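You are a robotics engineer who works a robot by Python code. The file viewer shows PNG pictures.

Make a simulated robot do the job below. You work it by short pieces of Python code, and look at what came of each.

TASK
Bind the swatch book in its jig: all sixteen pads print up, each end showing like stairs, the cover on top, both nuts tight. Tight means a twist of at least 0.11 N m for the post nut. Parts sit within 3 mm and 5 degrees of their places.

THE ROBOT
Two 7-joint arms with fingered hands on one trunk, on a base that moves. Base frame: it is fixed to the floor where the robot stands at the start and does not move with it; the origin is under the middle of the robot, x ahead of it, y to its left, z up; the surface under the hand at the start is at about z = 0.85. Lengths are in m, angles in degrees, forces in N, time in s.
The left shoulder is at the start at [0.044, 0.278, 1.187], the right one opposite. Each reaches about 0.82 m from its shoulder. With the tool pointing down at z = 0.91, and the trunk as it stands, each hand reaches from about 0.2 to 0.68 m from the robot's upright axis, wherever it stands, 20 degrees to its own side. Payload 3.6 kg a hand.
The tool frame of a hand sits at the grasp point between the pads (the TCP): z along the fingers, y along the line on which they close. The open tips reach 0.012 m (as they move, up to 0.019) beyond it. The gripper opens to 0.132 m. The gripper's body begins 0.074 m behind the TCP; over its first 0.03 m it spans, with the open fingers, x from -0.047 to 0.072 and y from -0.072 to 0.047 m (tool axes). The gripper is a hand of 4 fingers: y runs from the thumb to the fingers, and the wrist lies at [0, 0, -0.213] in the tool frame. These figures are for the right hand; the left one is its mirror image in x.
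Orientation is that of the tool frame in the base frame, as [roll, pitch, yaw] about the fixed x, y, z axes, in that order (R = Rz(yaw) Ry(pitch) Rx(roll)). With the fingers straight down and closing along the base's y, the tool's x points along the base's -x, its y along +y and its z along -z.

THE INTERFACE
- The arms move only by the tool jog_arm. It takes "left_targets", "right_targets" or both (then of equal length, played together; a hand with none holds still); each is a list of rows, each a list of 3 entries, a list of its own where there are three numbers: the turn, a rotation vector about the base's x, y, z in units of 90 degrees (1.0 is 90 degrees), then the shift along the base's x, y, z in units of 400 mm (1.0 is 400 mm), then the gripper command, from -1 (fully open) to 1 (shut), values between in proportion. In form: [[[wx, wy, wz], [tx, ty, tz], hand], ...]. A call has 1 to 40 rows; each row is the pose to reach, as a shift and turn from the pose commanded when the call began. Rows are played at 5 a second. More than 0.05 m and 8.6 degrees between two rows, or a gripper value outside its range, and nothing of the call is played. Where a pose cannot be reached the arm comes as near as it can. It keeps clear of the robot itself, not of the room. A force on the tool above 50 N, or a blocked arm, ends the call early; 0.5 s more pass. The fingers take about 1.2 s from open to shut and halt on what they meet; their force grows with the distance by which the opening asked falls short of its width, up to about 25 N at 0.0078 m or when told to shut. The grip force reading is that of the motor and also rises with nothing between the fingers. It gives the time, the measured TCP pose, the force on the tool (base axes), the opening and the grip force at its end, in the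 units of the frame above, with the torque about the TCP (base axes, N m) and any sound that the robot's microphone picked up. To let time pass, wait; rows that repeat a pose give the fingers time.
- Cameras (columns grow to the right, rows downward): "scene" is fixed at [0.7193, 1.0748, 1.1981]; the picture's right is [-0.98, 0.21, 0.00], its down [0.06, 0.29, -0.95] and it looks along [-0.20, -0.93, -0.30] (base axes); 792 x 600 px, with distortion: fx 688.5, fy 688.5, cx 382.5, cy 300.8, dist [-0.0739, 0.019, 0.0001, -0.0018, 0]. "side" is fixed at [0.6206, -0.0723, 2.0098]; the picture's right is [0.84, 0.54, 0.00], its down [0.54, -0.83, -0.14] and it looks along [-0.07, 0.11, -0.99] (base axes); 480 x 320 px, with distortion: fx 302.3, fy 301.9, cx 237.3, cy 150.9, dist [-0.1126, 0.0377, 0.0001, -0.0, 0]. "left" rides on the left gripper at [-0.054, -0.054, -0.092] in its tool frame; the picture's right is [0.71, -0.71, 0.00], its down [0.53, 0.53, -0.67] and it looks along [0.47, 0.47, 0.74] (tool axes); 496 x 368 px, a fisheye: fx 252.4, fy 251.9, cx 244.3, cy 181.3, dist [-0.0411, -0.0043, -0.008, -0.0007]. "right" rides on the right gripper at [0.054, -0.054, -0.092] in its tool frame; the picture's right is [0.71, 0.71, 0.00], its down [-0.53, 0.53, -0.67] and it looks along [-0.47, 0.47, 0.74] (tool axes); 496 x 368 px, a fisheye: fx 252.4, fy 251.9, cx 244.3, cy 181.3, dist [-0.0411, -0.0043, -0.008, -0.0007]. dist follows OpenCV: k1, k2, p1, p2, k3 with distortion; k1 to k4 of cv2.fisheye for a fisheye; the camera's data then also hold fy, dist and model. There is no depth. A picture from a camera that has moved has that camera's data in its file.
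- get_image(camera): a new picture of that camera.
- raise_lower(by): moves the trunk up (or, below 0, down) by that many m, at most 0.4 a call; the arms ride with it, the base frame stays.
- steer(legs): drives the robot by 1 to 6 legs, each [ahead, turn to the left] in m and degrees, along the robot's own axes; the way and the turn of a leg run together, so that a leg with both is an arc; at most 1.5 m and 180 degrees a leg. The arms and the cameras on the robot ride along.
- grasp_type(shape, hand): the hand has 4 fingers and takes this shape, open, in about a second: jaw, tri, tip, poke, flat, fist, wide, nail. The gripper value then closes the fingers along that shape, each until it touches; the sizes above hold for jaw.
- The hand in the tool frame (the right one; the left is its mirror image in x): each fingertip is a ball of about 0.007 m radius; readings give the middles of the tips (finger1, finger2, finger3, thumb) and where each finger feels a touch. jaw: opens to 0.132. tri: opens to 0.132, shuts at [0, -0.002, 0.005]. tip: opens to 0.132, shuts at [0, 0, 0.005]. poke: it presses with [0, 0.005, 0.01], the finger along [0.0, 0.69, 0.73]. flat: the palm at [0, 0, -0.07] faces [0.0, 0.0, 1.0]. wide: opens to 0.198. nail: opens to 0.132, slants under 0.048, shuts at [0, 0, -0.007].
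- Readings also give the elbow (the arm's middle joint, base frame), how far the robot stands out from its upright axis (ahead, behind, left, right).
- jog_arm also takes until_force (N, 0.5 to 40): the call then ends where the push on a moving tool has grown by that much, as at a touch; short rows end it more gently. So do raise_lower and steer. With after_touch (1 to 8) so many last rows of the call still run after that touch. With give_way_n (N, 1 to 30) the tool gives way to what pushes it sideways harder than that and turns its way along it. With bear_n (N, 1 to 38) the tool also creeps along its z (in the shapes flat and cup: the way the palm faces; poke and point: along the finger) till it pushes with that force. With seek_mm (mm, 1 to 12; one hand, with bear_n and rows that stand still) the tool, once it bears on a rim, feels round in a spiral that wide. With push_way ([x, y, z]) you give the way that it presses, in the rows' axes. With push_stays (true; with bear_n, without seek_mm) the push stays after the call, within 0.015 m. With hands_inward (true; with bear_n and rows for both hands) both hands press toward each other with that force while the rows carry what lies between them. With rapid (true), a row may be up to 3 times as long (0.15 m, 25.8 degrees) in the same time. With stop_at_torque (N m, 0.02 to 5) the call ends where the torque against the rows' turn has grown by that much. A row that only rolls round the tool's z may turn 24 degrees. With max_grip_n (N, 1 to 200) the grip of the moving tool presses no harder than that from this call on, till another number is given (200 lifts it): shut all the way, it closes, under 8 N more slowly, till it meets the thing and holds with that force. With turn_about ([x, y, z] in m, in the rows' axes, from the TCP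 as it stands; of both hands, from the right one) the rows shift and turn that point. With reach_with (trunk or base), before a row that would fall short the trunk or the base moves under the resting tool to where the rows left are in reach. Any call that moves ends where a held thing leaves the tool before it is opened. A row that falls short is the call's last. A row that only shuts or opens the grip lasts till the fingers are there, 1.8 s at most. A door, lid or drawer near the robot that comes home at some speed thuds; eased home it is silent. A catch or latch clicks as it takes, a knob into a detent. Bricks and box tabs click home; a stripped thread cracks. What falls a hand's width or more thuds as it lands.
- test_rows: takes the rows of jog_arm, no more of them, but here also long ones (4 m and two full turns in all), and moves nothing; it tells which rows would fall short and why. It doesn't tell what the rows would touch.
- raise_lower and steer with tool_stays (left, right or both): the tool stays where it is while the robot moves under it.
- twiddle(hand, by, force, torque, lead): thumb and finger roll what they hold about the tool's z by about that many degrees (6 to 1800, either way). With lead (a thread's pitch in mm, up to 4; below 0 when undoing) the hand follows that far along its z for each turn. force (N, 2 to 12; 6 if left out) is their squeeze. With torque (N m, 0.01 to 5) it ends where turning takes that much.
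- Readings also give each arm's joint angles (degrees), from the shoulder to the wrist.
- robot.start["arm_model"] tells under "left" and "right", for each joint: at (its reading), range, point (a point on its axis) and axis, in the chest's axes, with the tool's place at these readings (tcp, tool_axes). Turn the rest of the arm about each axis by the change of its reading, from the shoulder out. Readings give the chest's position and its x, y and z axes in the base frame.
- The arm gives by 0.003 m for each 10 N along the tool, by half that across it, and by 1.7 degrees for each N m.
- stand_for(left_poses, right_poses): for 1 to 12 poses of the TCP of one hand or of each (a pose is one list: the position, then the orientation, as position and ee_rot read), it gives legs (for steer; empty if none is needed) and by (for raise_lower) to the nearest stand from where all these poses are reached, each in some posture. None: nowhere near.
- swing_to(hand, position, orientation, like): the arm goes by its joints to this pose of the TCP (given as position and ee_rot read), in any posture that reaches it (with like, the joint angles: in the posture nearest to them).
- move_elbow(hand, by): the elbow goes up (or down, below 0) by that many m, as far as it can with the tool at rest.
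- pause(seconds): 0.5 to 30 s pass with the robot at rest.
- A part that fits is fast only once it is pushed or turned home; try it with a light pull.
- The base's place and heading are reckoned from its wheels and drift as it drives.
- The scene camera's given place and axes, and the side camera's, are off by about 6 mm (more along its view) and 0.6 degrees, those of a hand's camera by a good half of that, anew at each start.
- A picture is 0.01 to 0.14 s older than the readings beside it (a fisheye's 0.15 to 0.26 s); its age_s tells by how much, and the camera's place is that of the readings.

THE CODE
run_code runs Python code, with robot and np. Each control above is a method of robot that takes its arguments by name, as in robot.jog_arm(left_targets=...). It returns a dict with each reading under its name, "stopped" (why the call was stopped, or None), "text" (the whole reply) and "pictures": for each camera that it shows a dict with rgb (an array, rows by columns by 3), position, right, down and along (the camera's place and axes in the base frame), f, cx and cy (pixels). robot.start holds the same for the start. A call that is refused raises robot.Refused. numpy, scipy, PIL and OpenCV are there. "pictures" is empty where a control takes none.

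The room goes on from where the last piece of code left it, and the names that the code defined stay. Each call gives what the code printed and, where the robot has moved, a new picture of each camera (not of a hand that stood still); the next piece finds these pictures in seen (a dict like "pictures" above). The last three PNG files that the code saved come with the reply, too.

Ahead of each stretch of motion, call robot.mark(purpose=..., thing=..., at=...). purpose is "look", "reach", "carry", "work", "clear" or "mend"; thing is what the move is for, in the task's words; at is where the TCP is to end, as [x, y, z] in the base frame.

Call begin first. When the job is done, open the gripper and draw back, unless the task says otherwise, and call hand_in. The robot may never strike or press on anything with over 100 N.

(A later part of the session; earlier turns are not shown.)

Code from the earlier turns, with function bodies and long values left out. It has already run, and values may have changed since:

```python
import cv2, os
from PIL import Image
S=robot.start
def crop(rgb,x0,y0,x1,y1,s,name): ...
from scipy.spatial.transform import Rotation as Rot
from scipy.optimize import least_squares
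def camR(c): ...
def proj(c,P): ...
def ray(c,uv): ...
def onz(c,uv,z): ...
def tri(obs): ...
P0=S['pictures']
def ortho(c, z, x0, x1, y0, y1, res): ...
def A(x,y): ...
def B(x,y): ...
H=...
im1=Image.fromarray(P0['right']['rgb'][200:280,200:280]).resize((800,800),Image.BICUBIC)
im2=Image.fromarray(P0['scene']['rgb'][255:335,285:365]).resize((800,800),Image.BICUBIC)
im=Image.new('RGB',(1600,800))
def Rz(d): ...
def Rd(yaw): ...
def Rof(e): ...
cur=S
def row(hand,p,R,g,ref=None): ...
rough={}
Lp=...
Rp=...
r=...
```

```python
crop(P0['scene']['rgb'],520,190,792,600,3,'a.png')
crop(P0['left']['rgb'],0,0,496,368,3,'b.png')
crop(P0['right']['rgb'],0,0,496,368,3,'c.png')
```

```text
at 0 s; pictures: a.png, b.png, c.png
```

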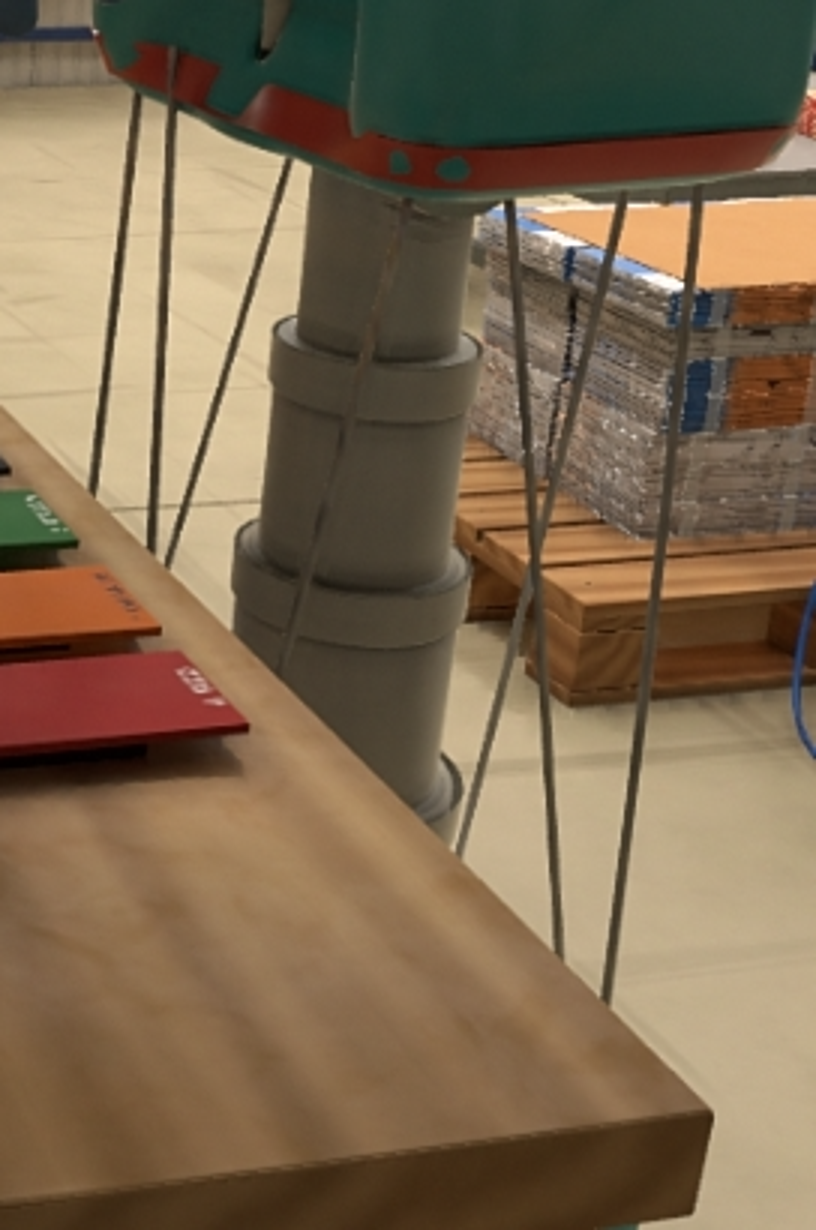

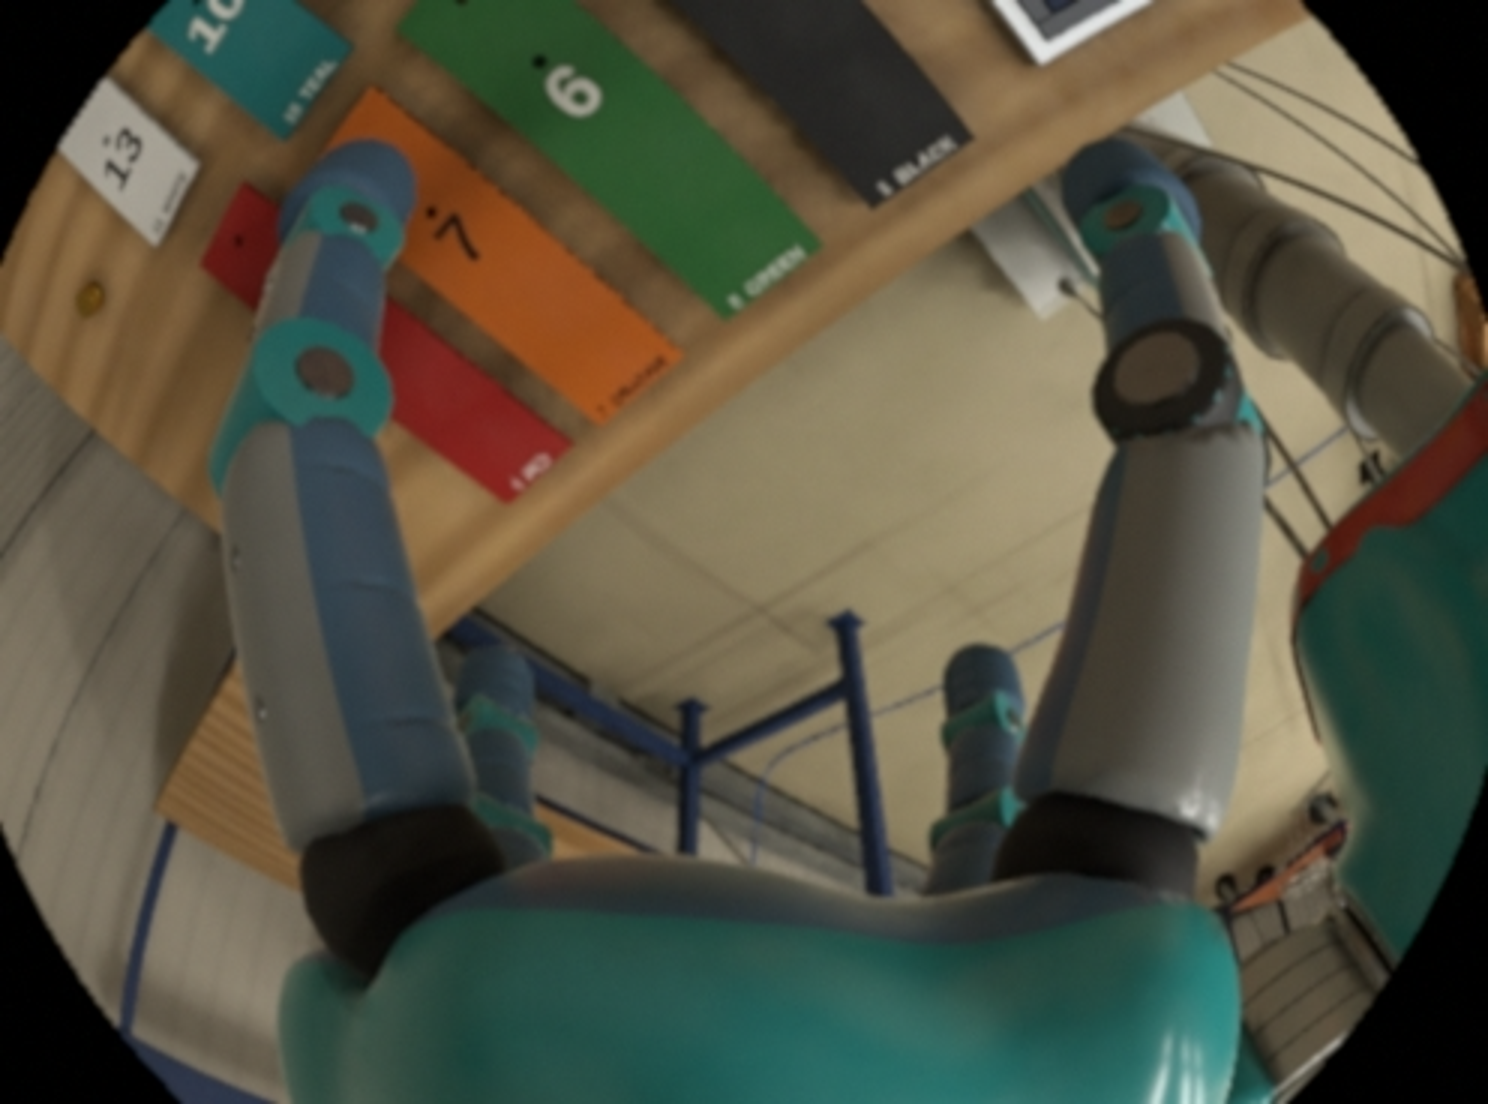

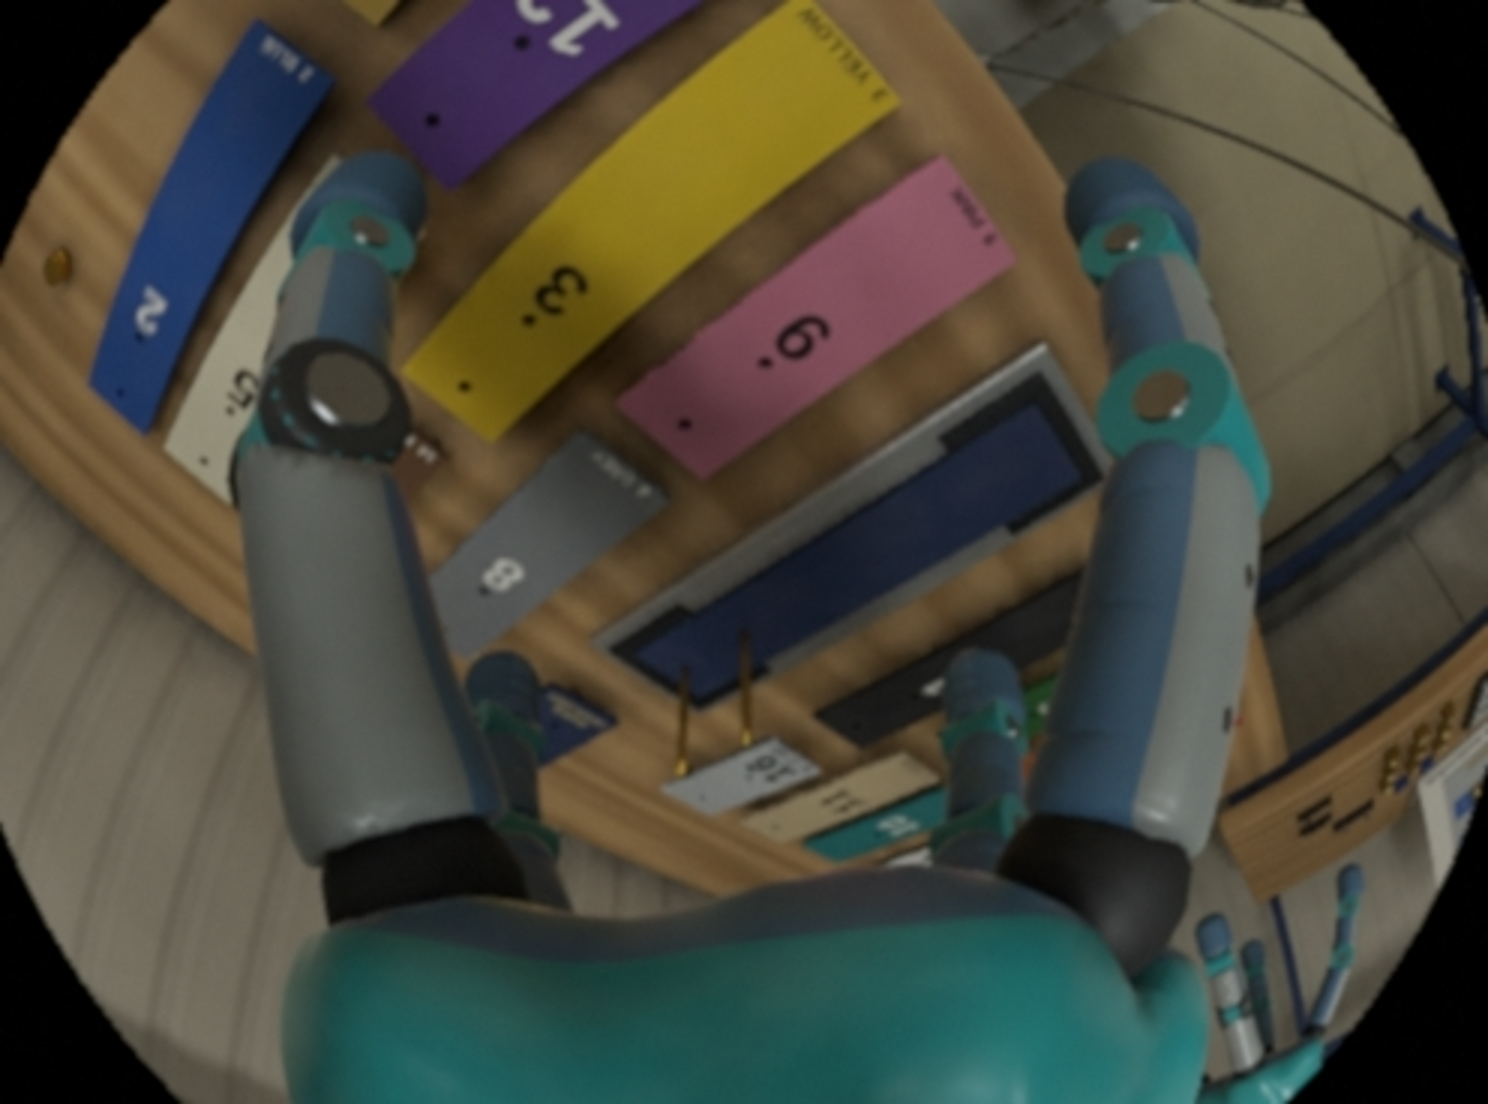

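```python
def plane(c,u1,u2):
    r=ray(c,[u1,u2]); n=np.cross(r[0],r[1]); n/=np.linalg.norm(n); return n,n@c['position']
sc=lambda x,y:[520+x/3,190+y/3]; sd=lambda x,y:[90+x/7,40+y/7]
for nm,a,b in [('a',(403,205,283,670),(440,180,675,555)),('b',(173,50,152,550),(160,510,680,590)),('c',(137,95,93,492),(130,620,370,762)),('d',(288,160,168,565),(115,645,370,768))]:
    n1,d1=plane(P0['scene'],sc(*a[:2]),sc(*a[2:])); n2,d2=plane(P0['side'],sd(*b[:2]),sd(*b[2:]))
    print(nm,[np.linalg.solve(np.array([n1,n2,[0,0,1]]),[d1,d2,z]) for z in (0.98,0.85,0.80,0.75,0.3)])
AM=S['arm_model']
def fk(hand,q):
    m=AM[hand]; T=np.eye(4)
    pts=[]
    for i in range(7):
        ax=np.array(m['axis'][i]);ax/=np.linalg.norm(ax);p=np.array(m['point'][i])
        pts.append(T[:3,:3]@p+T[:3,3])
        R=Rot.from_rotvec(ax*np.radians(q[i]-m['at'][i])).as_matrix()
        M=np.eye(4);M[:3,:3]=R;M[:3,3]=p-R@p;T=T@M
    return T[:3,:3]@np.array(m['tcp'])+T[:3,3],T[:3,:3]@np.array(m['tool_axes']).T,np.array(pts)
Cp=np.array(S['chest position']);Cr=np.array(S['chest axes']).T
print(Cr@fk('left',S['left_joint angles'])[0]+Cp, Cr.T@fk('left',S['left_joint angles'])[0]+Cp)
def ik(hand,p,R,dx=0,dz=0,q0=None):
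    m=AM[hand];q0=np.array(q0 if q0 is not None else m['at']);lo,hi=np.array(m['range']).T
    def f(q):
        a,B_,_=fk(hand,q)
        return np.r_[(Cr@a+Cp+[dx,0,dz]-p)*1000,Rot.from_matrix(Cr@B_@R.T).as_rotvec()*300,(q-q0)*0.003]
    s=least_squares(f,np.clip(q0,lo+1,hi-1),bounds=(lo,hi));return s.x,np.linalg.norm(s.fun[:6])
for dx in (0.14,):
  for hand,yaw,ks in (('left',-135,(1,4,6,7,10,11,13,16,17)),('right',135,(2,3,5,8,9,12,14,15))):
    for k in ks+('jig',):
        p=np.r_[rough[k][:2],0.875] if k!='jig' else np.array([0.59,0.1,0.96])
        q,e=ik(hand,p,Rd(yaw),dx);print(dx,hand,k,q.round(0),round(e,1))
```

```text
a [array([0.0865, 0.1554, 0.98  ]), array([0.1004, 0.1472, 0.85  ]), array([0.1057, 0.144 , 0.8   ]), array([0.1111, 0.1409, 0.75  ]), array([0.1592, 0.1123, 0.3   ])]
b [array([ 0.107 , -0.0757,  0.98  ]), array([ 0.1185, -0.0426,  0.85  ]), array([ 0.1229, -0.0299,  0.8   ]), array([ 0.1273, -0.0172,  0.75  ]), array([0.1668, 0.0973, 0.3   ])]
c [array([ 0.0976, -0.1361,  0.98  ]), array([ 0.0999, -0.1403,  0.85  ]), array([ 0.1008, -0.1419,  0.8   ]), array([ 0.1017, -0.1435,  0.75  ]), array([ 0.1099, -0.1581,  0.3   ])]
d [array([-0.0572, -0.1739,  0.98  ]), array([-0.0271, -0.1708,  0.85  ]), array([-0.0156, -0.1696,  0.8   ]), array([-0.004 , -0.1683,  0.75  ]), array([ 0.0999, -0.1574,  0.3   ])]
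[0.413  0.2958 1.0908] [0.4162 0.2958 1.1086]
0.14 left 1 [  55.   53.  -58.  111. -107.   92.   19.] 0.0
0.14 left 4 [ 43.  86. -57. 102. -93.  73. -18.] 0.0
0.14 left 6 [  46.   70.  -55.  121. -105.   85.   13.] 0.0
0.14 left 7 [ 42.  84. -56. 117. -99.  75.  -1.] 0.0
0.14 left 10 [  62.   54.  -60.   67. -100.   84.  -21.] 0.0
0.14 left 11 [  65.   47.  -61.   69. -102.   86.  -12.] 0.0
0.14 left 13 [ 64.  53. -60.  45. -97.  83. -42.] 0.0
0.14 left 16 [  69.   38.  -63.   67. -104.   87.   -5.] 0.0
0.14 left 17 [ 87.   2. -86.  11. -80.  79. -20.] 4.8
0.14 left jig [ 74.  35. -61.  96. -99.  98.  28.] 0.0
0.14 right 2 [ 63.  50. -61.  81.  77. -86.  -3.] 0.0
0.14 right 3 [ 61.  35. -64. 111.  69. -96.  37.] 0.0
0.14 right 5 [ 66.  41. -63.  79.  76. -88.   4.] 0.0
0.14 right 8 [ 78.  13. -68.  55.  75. -86.  11.] 0.0
0.14 right 9 [  64.   20.  -68.  109.   66. -100.   51.] 0.0
0.14 right 12 [ 48.  51. -60. 137.  67. -98.  43.] 0.0
0.14 right 14 [ 71.  29. -65.  72.  75. -88.   9.] 0.0
0.14 right 15 [  17.   50.  -28.  144.   60. -115.   22.] 6.5
0.14 right jig [ 89.   1. -65.  58.  79. -94.  27.] 0.0
at 0 s; pictures: none, as the robot has not moved
```

```python
LOG=[]; VIEWS=[]
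def snap(r,names,tag):
    out={}
    for n in names:
        g=robot.get_image(camera=n); c=dict(g['pictures'][n]); c['name']=n; c['tag']=tag
        if n in('left','right'):
            c['tp']=np.array(r[n+'_position']);c['te']=np.array(r[n+'_ee_rot']);c['tips']=np.array(r[n+'_fingertips']);c['q']=np.array(r[n+'_joint angles'])
        VIEWS.append(c);out[n]=c
    return out
for n in P0:
    c=dict(P0[n]);c['name']=n;c['tag']='start'
    if n in('left','right'):
        c['tp']=np.array(S[n+'_position']);c['te']=np.array(S[n+'_ee_rot']);c['tips']=np.array(S[n+'_fingertips']);c['q']=np.array(S[n+'_joint angles'])
    VIEWS.append(c)
robot.mark(purpose='reach',thing='pad 1',at=[0.56,0.296,1.089])
cur=robot.steer(legs=[[0.145,0]]);LOG.append(cur);print(cur['text'])
V=snap(cur,['left','right','scene','side'],'stand')
for n in V: print({k:v for k,v in V[n].items() if k!='rgb'})
```

```text
clock: 1.9
left_position: [0.5573, 0.2951, 1.089]
left_ee_rot: [180.0, 0.0, -180.0]
left_force: [0.6, -0.4, 0.1]
left_wrist_torque: [0.01, 0.02, 0.01]
left_grip_width: 0.1318
left_gripper_force: 0.0
left_shape: jaw
left_fingertips: [[-0.0725, -0.0002, 0.0054], [-0.0002, 0.073, 0.0049], [0.0729, 0.0001, 0.0052], [-0.0006, -0.0737, 0.005]]
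left_joint angles: [74.2, 70.6, -47.3, 111.1, -79.0, 106.1, -31.4]
left_elbow: [0.3912, 0.5162, 1.2195]
right_position: [0.552, -0.0843, 1.0626]
right_ee_rot: [180.0, 0.0, -179.9]
right_force: [-0.2, 0.6, 0.6]
right_wrist_torque: [0.0, 0.0, -0.01]
right_grip_width: 0.1321
right_gripper_force: 0.0
right_shape: jaw
right_fingertips: [[0.0718, -0.0002, 0.0044], [0.0001, 0.0717, 0.0043], [-0.0725, 0.0004, 0.0058], [0.0004, -0.0728, 0.0052]]
right_joint angles: [84.5, 35.8, -55.0, 102.4, 92.9, -106.3, -6.7]
right_elbow: [0.4925, -0.3541, 1.1932]
trunk travel left (down, up): [-0.45, 0.226]
robot x, y, heading: [0.1459, -0.0, 0.1]
stands out: [0.494, 0.258, 0.586, 0.417]
chest position: [0.1463, -0.0007, 1.1732]
chest axes: [[0.9998, 0.0001, -0.0209], [-0.0001, 1.0, 0.0], [0.0209, 0.0, 0.9998]]
{'position': array([0.6105, 0.2421, 1.1814]), 'right': array([-0.7068, -0.7074,  0.0018]), 'down': array([-0.5256,  0.5269,  0.6679]), 'along': array([-0.4733,  0.4712, -0.7442]), 'f': 252.4, 'cx': 244.3, 'cy': 181.3, 'fy': 251.9, 'dist': array([-0.0411, -0.0043, -0.008 , -0.0007]), 'model': 'fisheye', 'age_s': 0.196, 'name': 'left', 'tag': 'stand', 'tp': array([0.5573, 0.2951, 1.089 ]), 'te': array([ 180.,    0., -180.]), 'tips': array([[-0.0725, -0.0002,  0.0054],
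       [-0.0002,  0.073 ,  0.0049],
       [ 0.0729,  0.0001,  0.0052],
       [-0.0006, -0.0737,  0.005 ]]), 'q': array([ 74.2,  70.6, -47.3, 111.1, -79. , 106.1, -31.4])}
{'position': array([ 0.4989, -0.1399,  1.1558]), 'right': array([-0.7061,  0.7082,  0.0015]), 'down': array([0.5278, 0.525 , 0.6676]), 'along': array([ 0.472 ,  0.4722, -0.7445]), 'f': 252.4, 'cx': 244.3, 'cy': 181.3, 'fy': 251.9, 'dist': array([-0.0411, -0.0043, -0.008 , -0.0007]), 'model': 'fisheye', 'age_s': 0.236, 'name': 'right', 'tag': 'stand', 'tp': array([ 0.552 , -0.0843,  1.0626]), 'te': array([ 180. ,    0. , -179.9]), 'tips': array([[ 0.0718, -0.0002,  0.0044],
       [ 0.0001,  0.0717,  0.0043],
       [-0.0725,  0.0004,  0.0058],
       [ 0.0004, -0.0728,  0.0052]]), 'q': array([  84.5,   35.8,  -55. ,  102.4,   92.9, -106.3,   -6.7])}
{'position': array([0.7193, 1.0748, 1.1981]), 'right': array([-0.9782,  0.2075,  0.    ]), 'down': array([ 0.0615,  0.2901, -0.955 ]), 'along': array([-0.1982, -0.9342, -0.2966]), 'f': 688.5, 'cx': 382.5, 'cy': 300.8, 'fy': 688.5, 'dist': array([-0.0739,  0.019 ,  0.0001, -0.0018,  0.    ]), 'model': 'radial', 'age_s': 0.093, 'name': 'scene', 'tag': 'stand'}
{'position': array([ 0.6206, -0.0723,  2.0098]), 'right': array([0.8399, 0.5427, 0.    ]), 'down': array([ 0.5377, -0.8322, -0.135 ]), 'along': array([-0.0733,  0.1134, -0.9908]), 'f': 302.3, 'cx': 237.3, 'cy': 150.9, 'fy': 301.9, 'dist': array([-0.1126,  0.0377,  0.0001, -0.    ,  0.    ]), 'model': 'radial', 'age_s': 0.106, 'name': 'side', 'tag': 'stand'}
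at 2 s; pictures: scene, right, left, side
```

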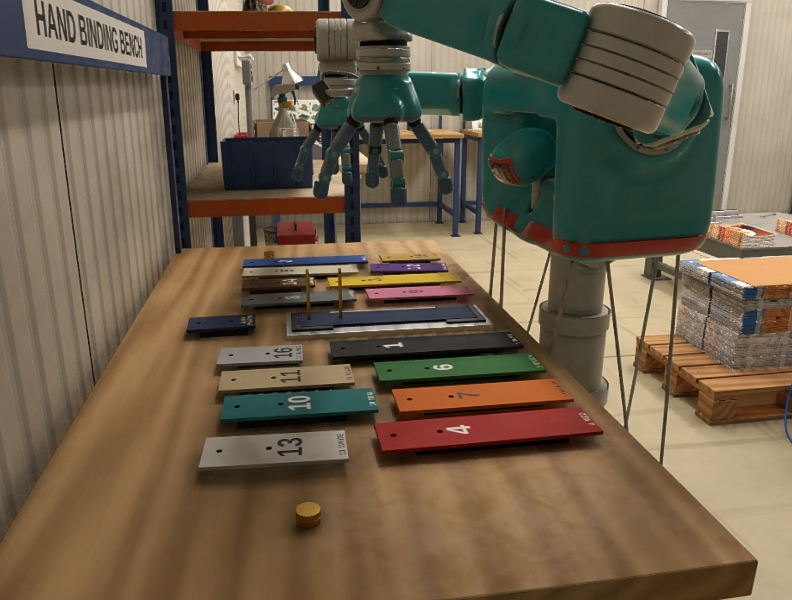

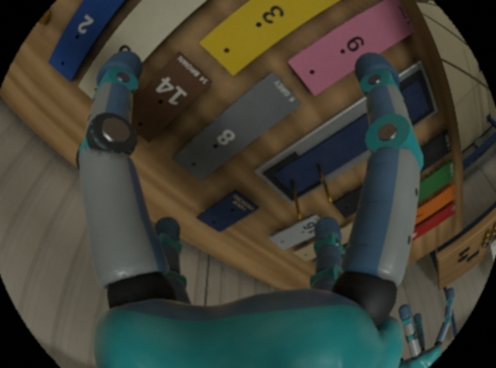

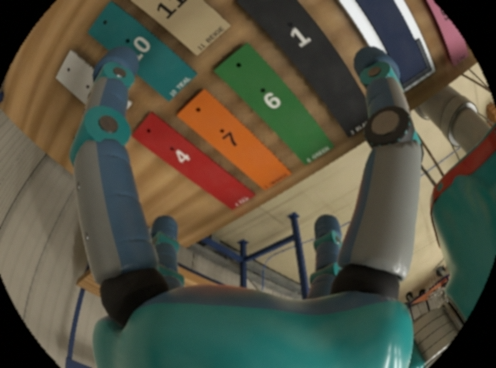

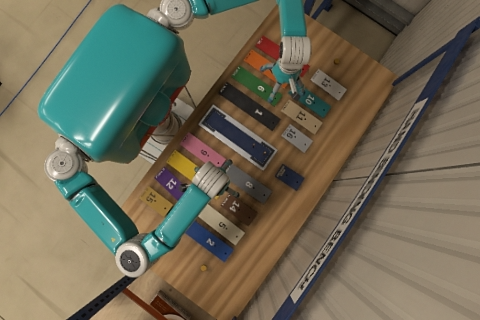

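```python
cmd={'left':dict(p=np.array([0.5572,0.2956,1.089]),R=Rd(180),g=-1.0),'right':dict(p=np.array([0.5527,-0.0845,1.063]),R=Rd(180.05),g=-1.0)}
def gval(w): return float(np.clip(1-w/0.066,-1,1))
def mkrow(hand,p,R,g):
    c=cmd[hand]
    w=Rot.from_matrix(R@c['R'].T).as_rotvec()/(np.pi/2); t=(np.asarray(p)-c['p'])/0.4
    return [[float(a) for a in w],[float(a) for a in t],float(g)]
def curve(pts,rad):
    # polyline with rounded corners, densely sampled
    pts=[np.asarray(p,float) for p in pts]; out=[pts[0]]
    for i in range(1,len(pts)-1):
        a,b,c=pts[i-1],pts[i],pts[i+1]; la,lc=np.linalg.norm(a-b),np.linalg.norm(c-b)
        rr=rad[i-1] if hasattr(rad,'__len__') else rad
        ra=min(rr,la*(0.5 if i>1 else 1)); rc=min(rr,lc*(0.5 if i<len(pts)-2 else 1))
        s=b+(a-b)/max(la,1e-9)*ra; e=b+(c-b)/max(lc,1e-9)*rc
        for u in np.linspace(0,1,20): out.append((1-u)**2*s+2*u*(1-u)*b+u*u*e)
    out.append(pts[-1]); out=np.array(out)
    s=np.r_[0,np.cumsum(np.linalg.norm(np.diff(out,axis=0),axis=1))]
    return out,s
def plan(hand,pts,R=None,g=None,v=0.2,n=None,rad=0.04,rspan=(0,1),gspan=(0,1),nmin=2):
    c=cmd[hand]; R=c['R'] if R is None else R; g=c['g'] if g is None else g
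    out,s=curve([c['p']]+list(pts),rad); w=Rot.from_matrix(R@c['R'].T).as_rotvec()
    if n is None:
        n=int(max(nmin,np.ceil(s[-1]*1.5/(v*0.2)),np.ceil(np.degrees(np.linalg.norm(w))*1.5/8/(rspan[1]-rspan[0]))))
    L=[]
    for i in range(1,n+1):
        t=i/n; u=3*t*t-2*t**3
        p=np.array([np.interp(u*s[-1],s,out[:,j]) for j in range(3)])
        def sp(a):
            x=np.clip((t-a[0])/(a[1]-a[0]),0,1); return 3*x*x-2*x**3
        L.append((p,Rot.from_rotvec(w*sp(rspan)).as_matrix()@c['R'],c['g']+(g-c['g'])*sp(gspan)))
    return L
def play(left=None,right=None,show=True,**kw):
    global cur
    PL={h:list(L) for h,L in (('left',left),('right',right)) if L}
    n=max(len(L) for L in PL.values())
    args={}
    for h,L in PL.items():
        L+= [L[-1]]*(n-len(L)); args[h+'_targets']=[mkrow(h,*x) for x in L]
    r=robot.jog_arm(**args,**kw); cur=r; LOG.append(r)
    for h,L in PL.items():
        if not r['stopped']: cmd[h]=dict(p=np.array(L[-1][0]),R=L[-1][1],g=L[-1][2])
        else: cmd[h]=dict(p=np.array(r[h+'_position']),R=Rof(r[h+'_ee_rot']),g=L[-1][2])
        if show: print(h,'t',r['clock'],'cmd',cmd[h]['p'],'meas',r[h+'_position'],r[h+'_ee_rot'],'F',r[h+'_force'],'T',r[h+'_wrist_torque'],'w',r[h+'_grip_width'],r[h+'_gripper_force'])
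    if r['stopped']: print('STOPPED',r['stopped'])
    extra=[l for l in r['text'].split('\n') if l.split(':')[0] not in S]
    if extra: print(extra)
    return r
YAW0={'left':-135,'right':135}
robot.mark(purpose='reach',thing='pad 1 (left hand) and pad 2 (right hand)',at=[0.557,0.229,0.96])
pl=plan('left',[[0.557,0.229,0.96]],Rd(-136),gval(0.100),n=10); pr=plan('right',[[0.667,-0.284,0.96]],Rd(132.5),gval(0.100),n=10)
r=play(pl,pr);print(r['text'])
V=snap(cur,['left','right'],'hover1')
crop(V['left']['rgb'],0,0,496,368,3,'a.png');crop(V['right']['rgb'],0,0,496,368,3,'b.png')
```

```text
left t 5.0 cmd [0.557 0.229 0.96 ] meas [0.556, 0.2285, 0.9625] [-179.9, 0.0, -135.9] F [0.2, -0.7, -0.8] T [-0.01, -0.02, -0.04] w 0.0995 0.0
right t 5.0 cmd [ 0.667 -0.284  0.96 ] meas [0.6683, -0.2844, 0.9604] [-179.9, 0.0, 132.6] F [1.0, -0.7, 0.6] T [-0.01, -0.01, 0.0] w 0.0976 0.0
["left joints allow a turn about the tool's z of: [190.0, -150.0]", "right joints allow a turn about the tool's z of: [170.0, -170.0]"]
clock: 5.0
left_position: [0.556, 0.2285, 0.9625]
left_ee_rot: [-179.9, 0.0, -135.9]
left_force: [0.2, -0.7, -0.8]
left_wrist_torque: [-0.01, -0.02, -0.04]
left_grip_width: 0.0995
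left_gripper_force: 0.0
left_shape: jaw
left_fingertips: [[-0.0565, 0.0004, 0.0048], [-0.0002, 0.0575, 0.005], [0.0568, 0.0008, 0.0049], [0.0003, -0.0557, 0.005]]
left_joint angles: [69.4, 60.3, -61.7, 115.2, -92.8, 92.2, 22.3]
left_elbow: [0.4214, 0.4851, 1.1687]
right_position: [0.6683, -0.2844, 0.9604]
right_ee_rot: [-179.9, 0.0, 132.6]
right_force: [1.0, -0.7, 0.6]
right_wrist_torque: [-0.01, -0.01, 0.0]
right_grip_width: 0.0976
right_gripper_force: 0.0
right_shape: jaw
right_fingertips: [[0.0572, 0.0005, 0.0055], [-0.0005, 0.0568, 0.005], [-0.0569, -0.0004, 0.0049], [0.0003, -0.056, 0.0054]]
right_joint angles: [72.1, 55.2, -62.2, 85.6, 86.1, -92.3, 1.6]
right_elbow: [0.4396, -0.4632, 1.1683]
left joints allow a turn about the tool's z of: [190.0, -150.0]
right joints allow a turn about the tool's z of: [170.0, -170.0]
trunk travel left (down, up): [-0.45, 0.226]
robot x, y, heading: [0.1455, -0.0, 0.1]
stands out: [0.584, 0.26, 0.55, 0.532]
chest position: [0.1496, -0.002, 1.1706]
chest axes: [[0.9998, 0.0002, -0.0221], [-0.0002, 1.0, 0.0001], [0.0221, -0.0001, 0.9998]]
at 5 s; pictures: scene, right, left, side, a.png, b.png
```

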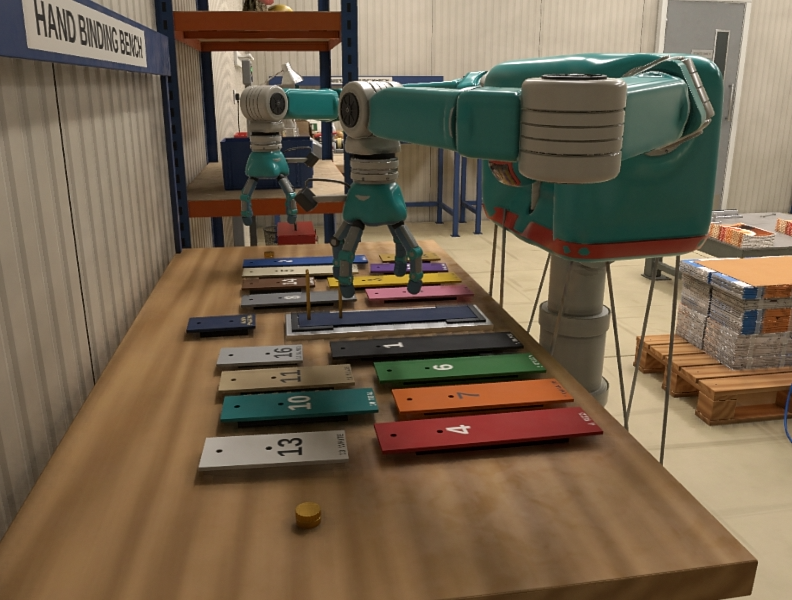

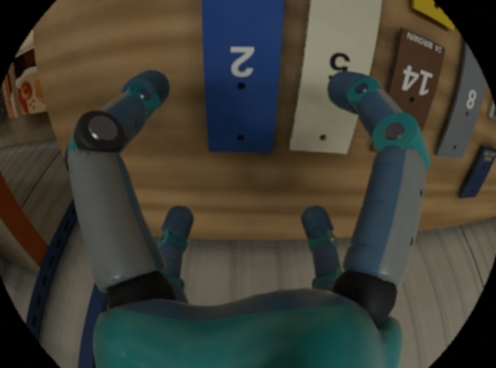

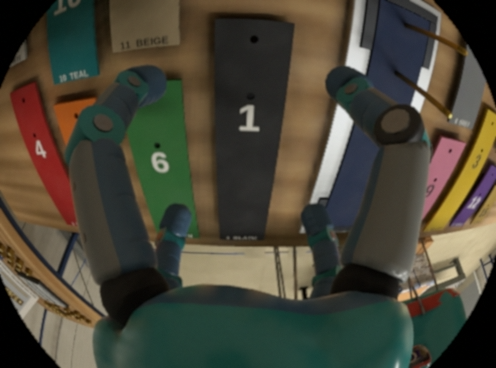

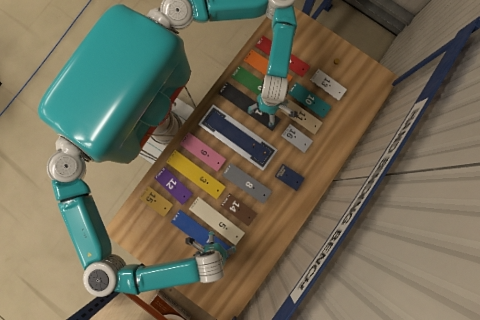

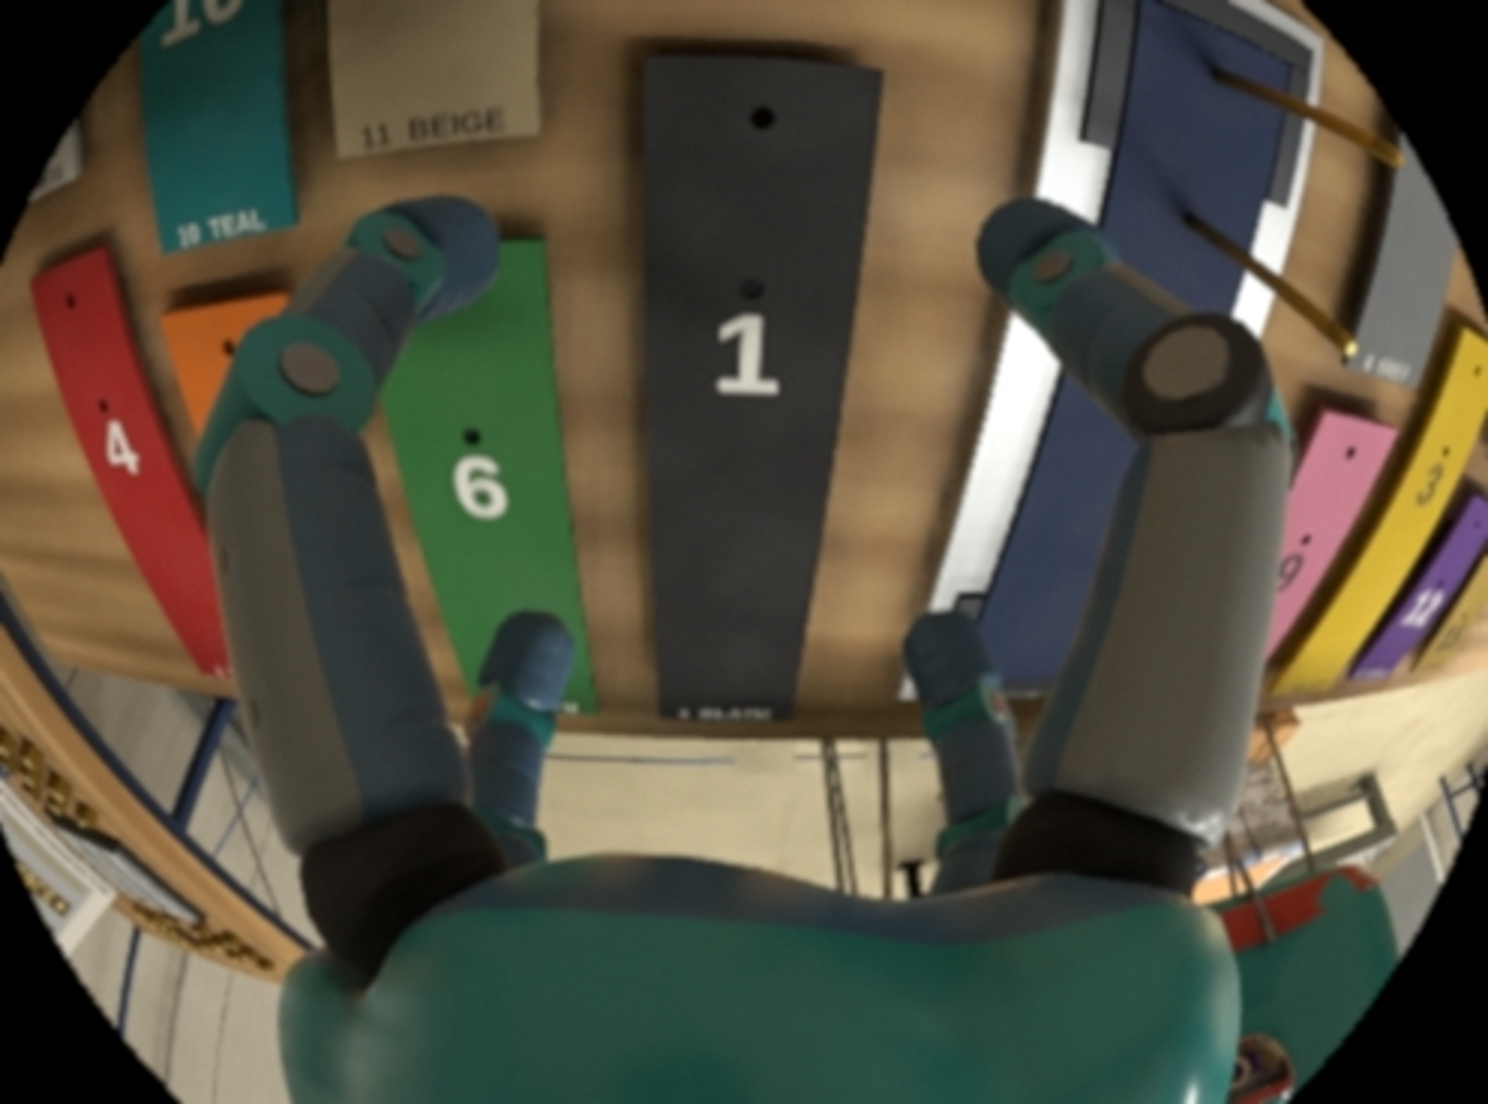

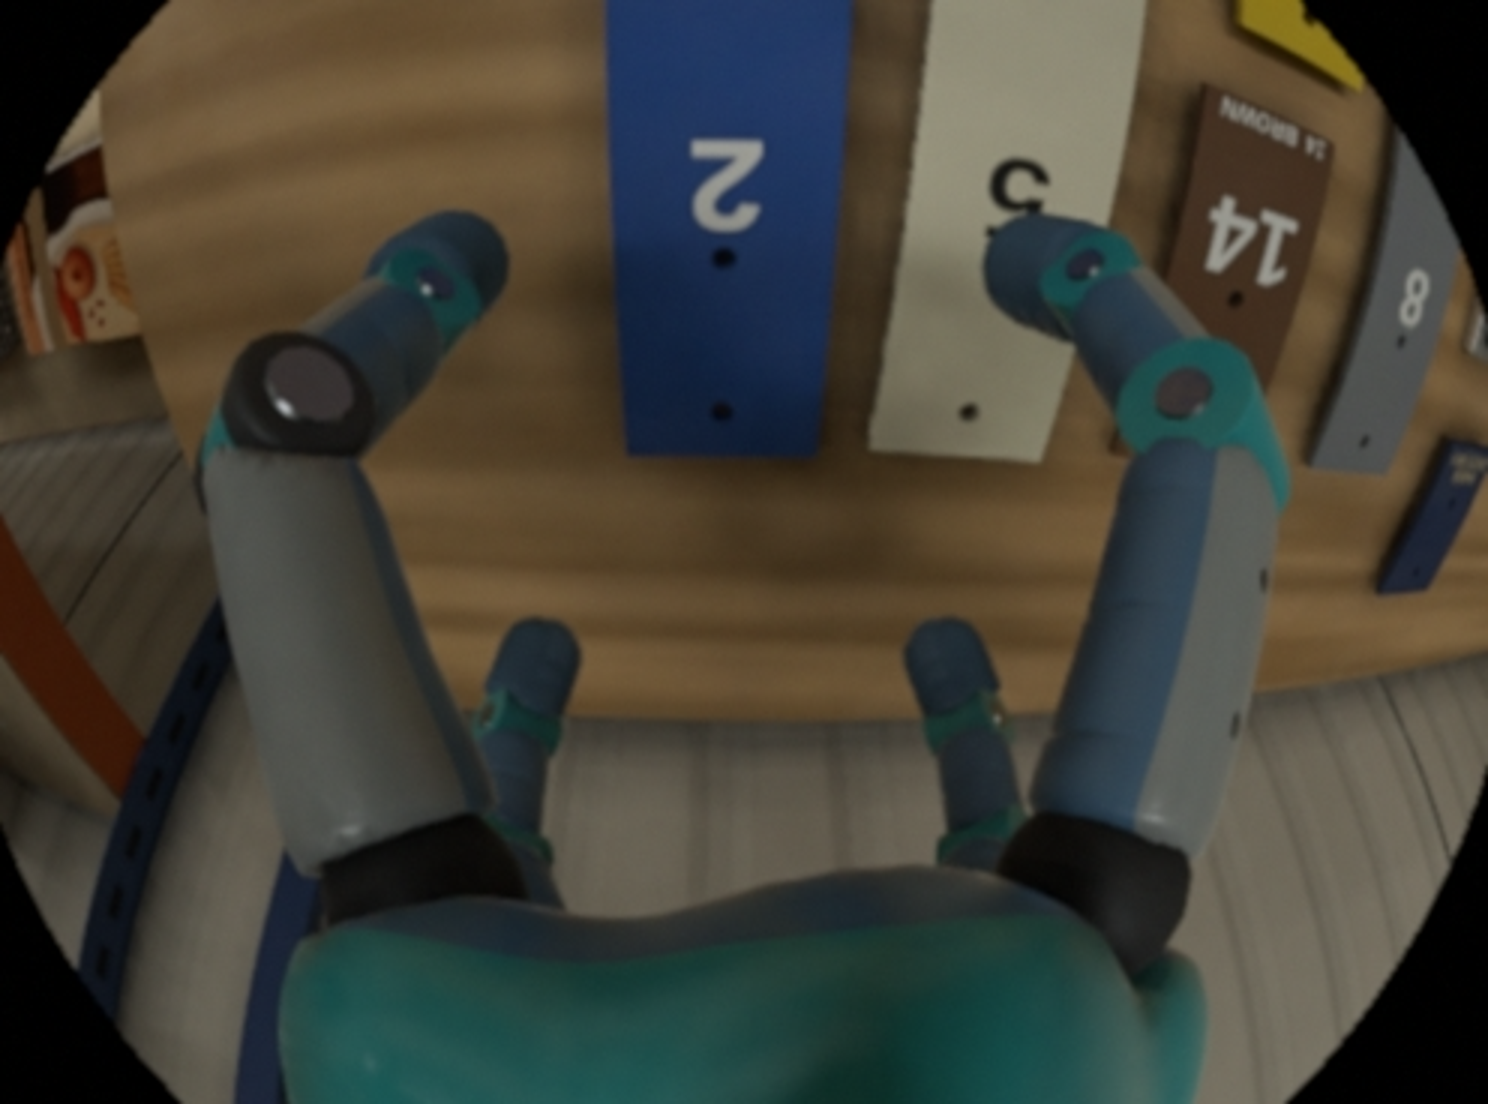

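```python
lib='''
import numpy as np, cv2
from scipy.ndimage import map_coordinates
from scipy.special import erf
from scipy.spatial.transform import Rotation as Rot
def polymask(polys,circle=243):
    m=np.zeros((368*3,496*3),np.uint8)
    for p in polys: cv2.fillPoly(m,[np.array(p,np.int32)],1)
    m=m[1::3,1::3].copy(); m=cv2.dilate(m,np.ones((5,5),np.uint8))
    yy,xx=np.mgrid[:368,:496]; m[np.hypot(xx-247.5,yy-183.5)>circle]=1
    return m>0
PALM=[(270,1104),(275,950),(300,850),(500,835),(700,845),(1000,860),(1210,850),(1250,950),(1260,1104)]
MOPEN=polymask([PALM,[(290,870),(225,600),(205,460),(250,320),(275,200),(330,135),(400,135),(430,200),(420,300),(420,460),(470,650),(540,645),(560,850)],
 [(920,880),(940,650),(1020,640),(1060,640),(1095,460),(1085,380),(1090,280),(1058,170),(1120,130),(1200,190),(1230,300),(1280,470),(1250,720),(1220,880)]])
MNAR=polymask([PALM,[(290,870),(210,560),(190,450),(225,330),(300,280),(350,205),(440,190),(520,210),(550,270),(500,340),(420,410),(380,440),(470,680),(490,610),(560,600),(610,640),(580,740),(570,850)],
 [(920,880),(900,740),(875,640),(930,600),(1000,620),(1030,700),(1120,440),(1050,380),(960,300),(950,230),(1010,190),(1100,210),(1200,300),(1270,330),(1305,470),(1260,720),(1220,880)]])
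def prep(c):
    if 'lin' not in c:
        c['lin']=[ (c['rgb'][...,i].astype(np.float64)/255) for i in range(3)]
        from scipy.ndimage import spline_filter
        c['spl']=[spline_filter(a,3) for a in c['lin']]
    return c['spl']
def samp(c,uv):
    sp=prep(c); sh=uv.shape[:-1]; co=[uv[...,1].ravel(),uv[...,0].ravel()]
    return np.stack([map_coordinates(a,co,order=3,prefilter=False,mode='nearest') for a in sp],-1).reshape(sh+(3,))
def cmask(c):
    if c['name'] in('left','right'):
        if 'mask' in c: return c['mask']
        return MOPEN if np.abs(c['tips'][:,:2]).max()>0.065 else MNAR
    return np.zeros(c['rgb'].shape[:2],bool)
def fitedges(c,uv,nrm,sep,rng,sig,half=3.0):
    # uv: top edge px, nrm: outward normal px, sep: px width of visible side face. returns offset, quality, inside colour
    N=len(uv); offs=np.arange(-rng,rng+1e-6,0.125); out=np.zeros(N); snr=np.zeros(N); col=np.zeros((N,3)); rms=np.zeros(N)
    tg=np.stack([-nrm[:,1],nrm[:,0]],1)
    M=15; u=np.linspace(0,1,M)
    xs=-half+u[None,:]*(2*half+sep[:,None])                     # N,M
    Ph=lambda x:0.5*(1+erf(x/(sig*1.41421)))
    a=Ph(xs); b=Ph(xs-sep[:,None])
    Bm=np.stack([1-a,a-b,b,b*np.maximum(xs-sep[:,None]-1,0)*0.2],-1)   # N,M,4
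    reg=np.zeros((N,2,4)); reg[:,0,0]=-0.55*0.25; reg[:,0,1]=0.25; reg[:,1,3]=0.15
    Bf=np.concatenate([Bm,reg],1); Pi=np.linalg.pinv(Bf)[:,:,:M]
    step=0.25; gx=np.arange(-half-rng-1,half+rng+sep.max()+1,step)
    prof=sum(samp(c,uv[:,None,:]+gx[None,:,None]*nrm[:,None,:]+t*tg[:,None,:]) for t in(-1.5,-0.5,0.5,1.5))/4
    E=np.zeros((N,len(offs))); C=np.zeros((N,len(offs),4,3)); ii=np.arange(N)[:,None]
    for j,o in enumerate(offs):
        f=(xs+o-gx[0])/step; i0=np.floor(f).astype(int); w=(f-i0)[...,None]
        y=prof[ii,i0]*(1-w)+prof[ii,i0+1]*w
        k=Pi@y; res=Bf@k; res[:,:M]-=y
        var=((y-y.mean(1,keepdims=True))**2).sum((1,2))
        E[:,j]=((res**2).sum((1,2))+2e-4)/(var+2e-4); C[:,j]=k
    j=np.clip(E.argmin(1),1,len(offs)-2); i=np.arange(N)
    e0,e1,e2=E[i,j-1],E[i,j],E[i,j+1]; den=np.maximum(e0-2*e1+e2,1e-12)
    out=offs[j]+np.clip(0.5*(e0-e2)/den,-1,1)*0.125
    k=C[i,j]; con=np.linalg.norm(k[:,0]-k[:,2],axis=1)
    ok=(E.argmin(1)==j)&(e1<0.06)&(con>0.04)
    return out,ok,k[:,0],e1
'''
open('vis.py','w').write(lib); exec(lib)
NOM={'left':np.array([-0.054,-0.054,-0.092]),'right':np.array([0.054,-0.054,-0.092])}
for c in VIEWS:
    if c['name'] in NOM:
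        R=Rof(c['te']); print(c['name'],c['tag'],R.T@(c['position']-c['tp']),(camR(c)@R).round(4).tolist())
im=np.hstack([np.where(cmask(c)[...,None],c['rgb']//3+np.uint8([80,0,0]),c['rgb']) for c in (VIEWS[1],V['left'],V['right'])]);Image.fromarray(im).save('a.png')
```

```text
right start [ 0.0548 -0.0545 -0.0925] [[0.7067, 0.7075, 0.0014], [-0.5258, 0.5265, -0.6681], [-0.4734, 0.4714, 0.744]]
left start [-0.0536 -0.0531 -0.0924] [[0.7062, -0.708, -0.0001], [0.5268, 0.5255, -0.668], [0.473, 0.4717, 0.7441]]
left stand [-0.0532 -0.053  -0.0924] [[0.7068, -0.7074, -0.0018], [0.5256, 0.5269, -0.6679], [0.4734, 0.4712, 0.7442]]
right stand [ 0.0532 -0.0555 -0.0932] [[0.7049, 0.7093, -0.0015], [-0.5288, 0.5241, -0.6676], [-0.4728, 0.4714, 0.7445]]
left hover1 [-0.0542 -0.0533 -0.0917] [[0.7079, -0.7063, 0.0015], [0.5258, 0.5256, -0.6688], [0.4716, 0.4742, 0.7434]]
right hover1 [ 0.0541 -0.055  -0.093 ] [[0.7071, 0.7071, 0.0003], [-0.5258, 0.526, -0.6685], [-0.4729, 0.4726, 0.7437]]
at 5 s; pictures: a.png
```

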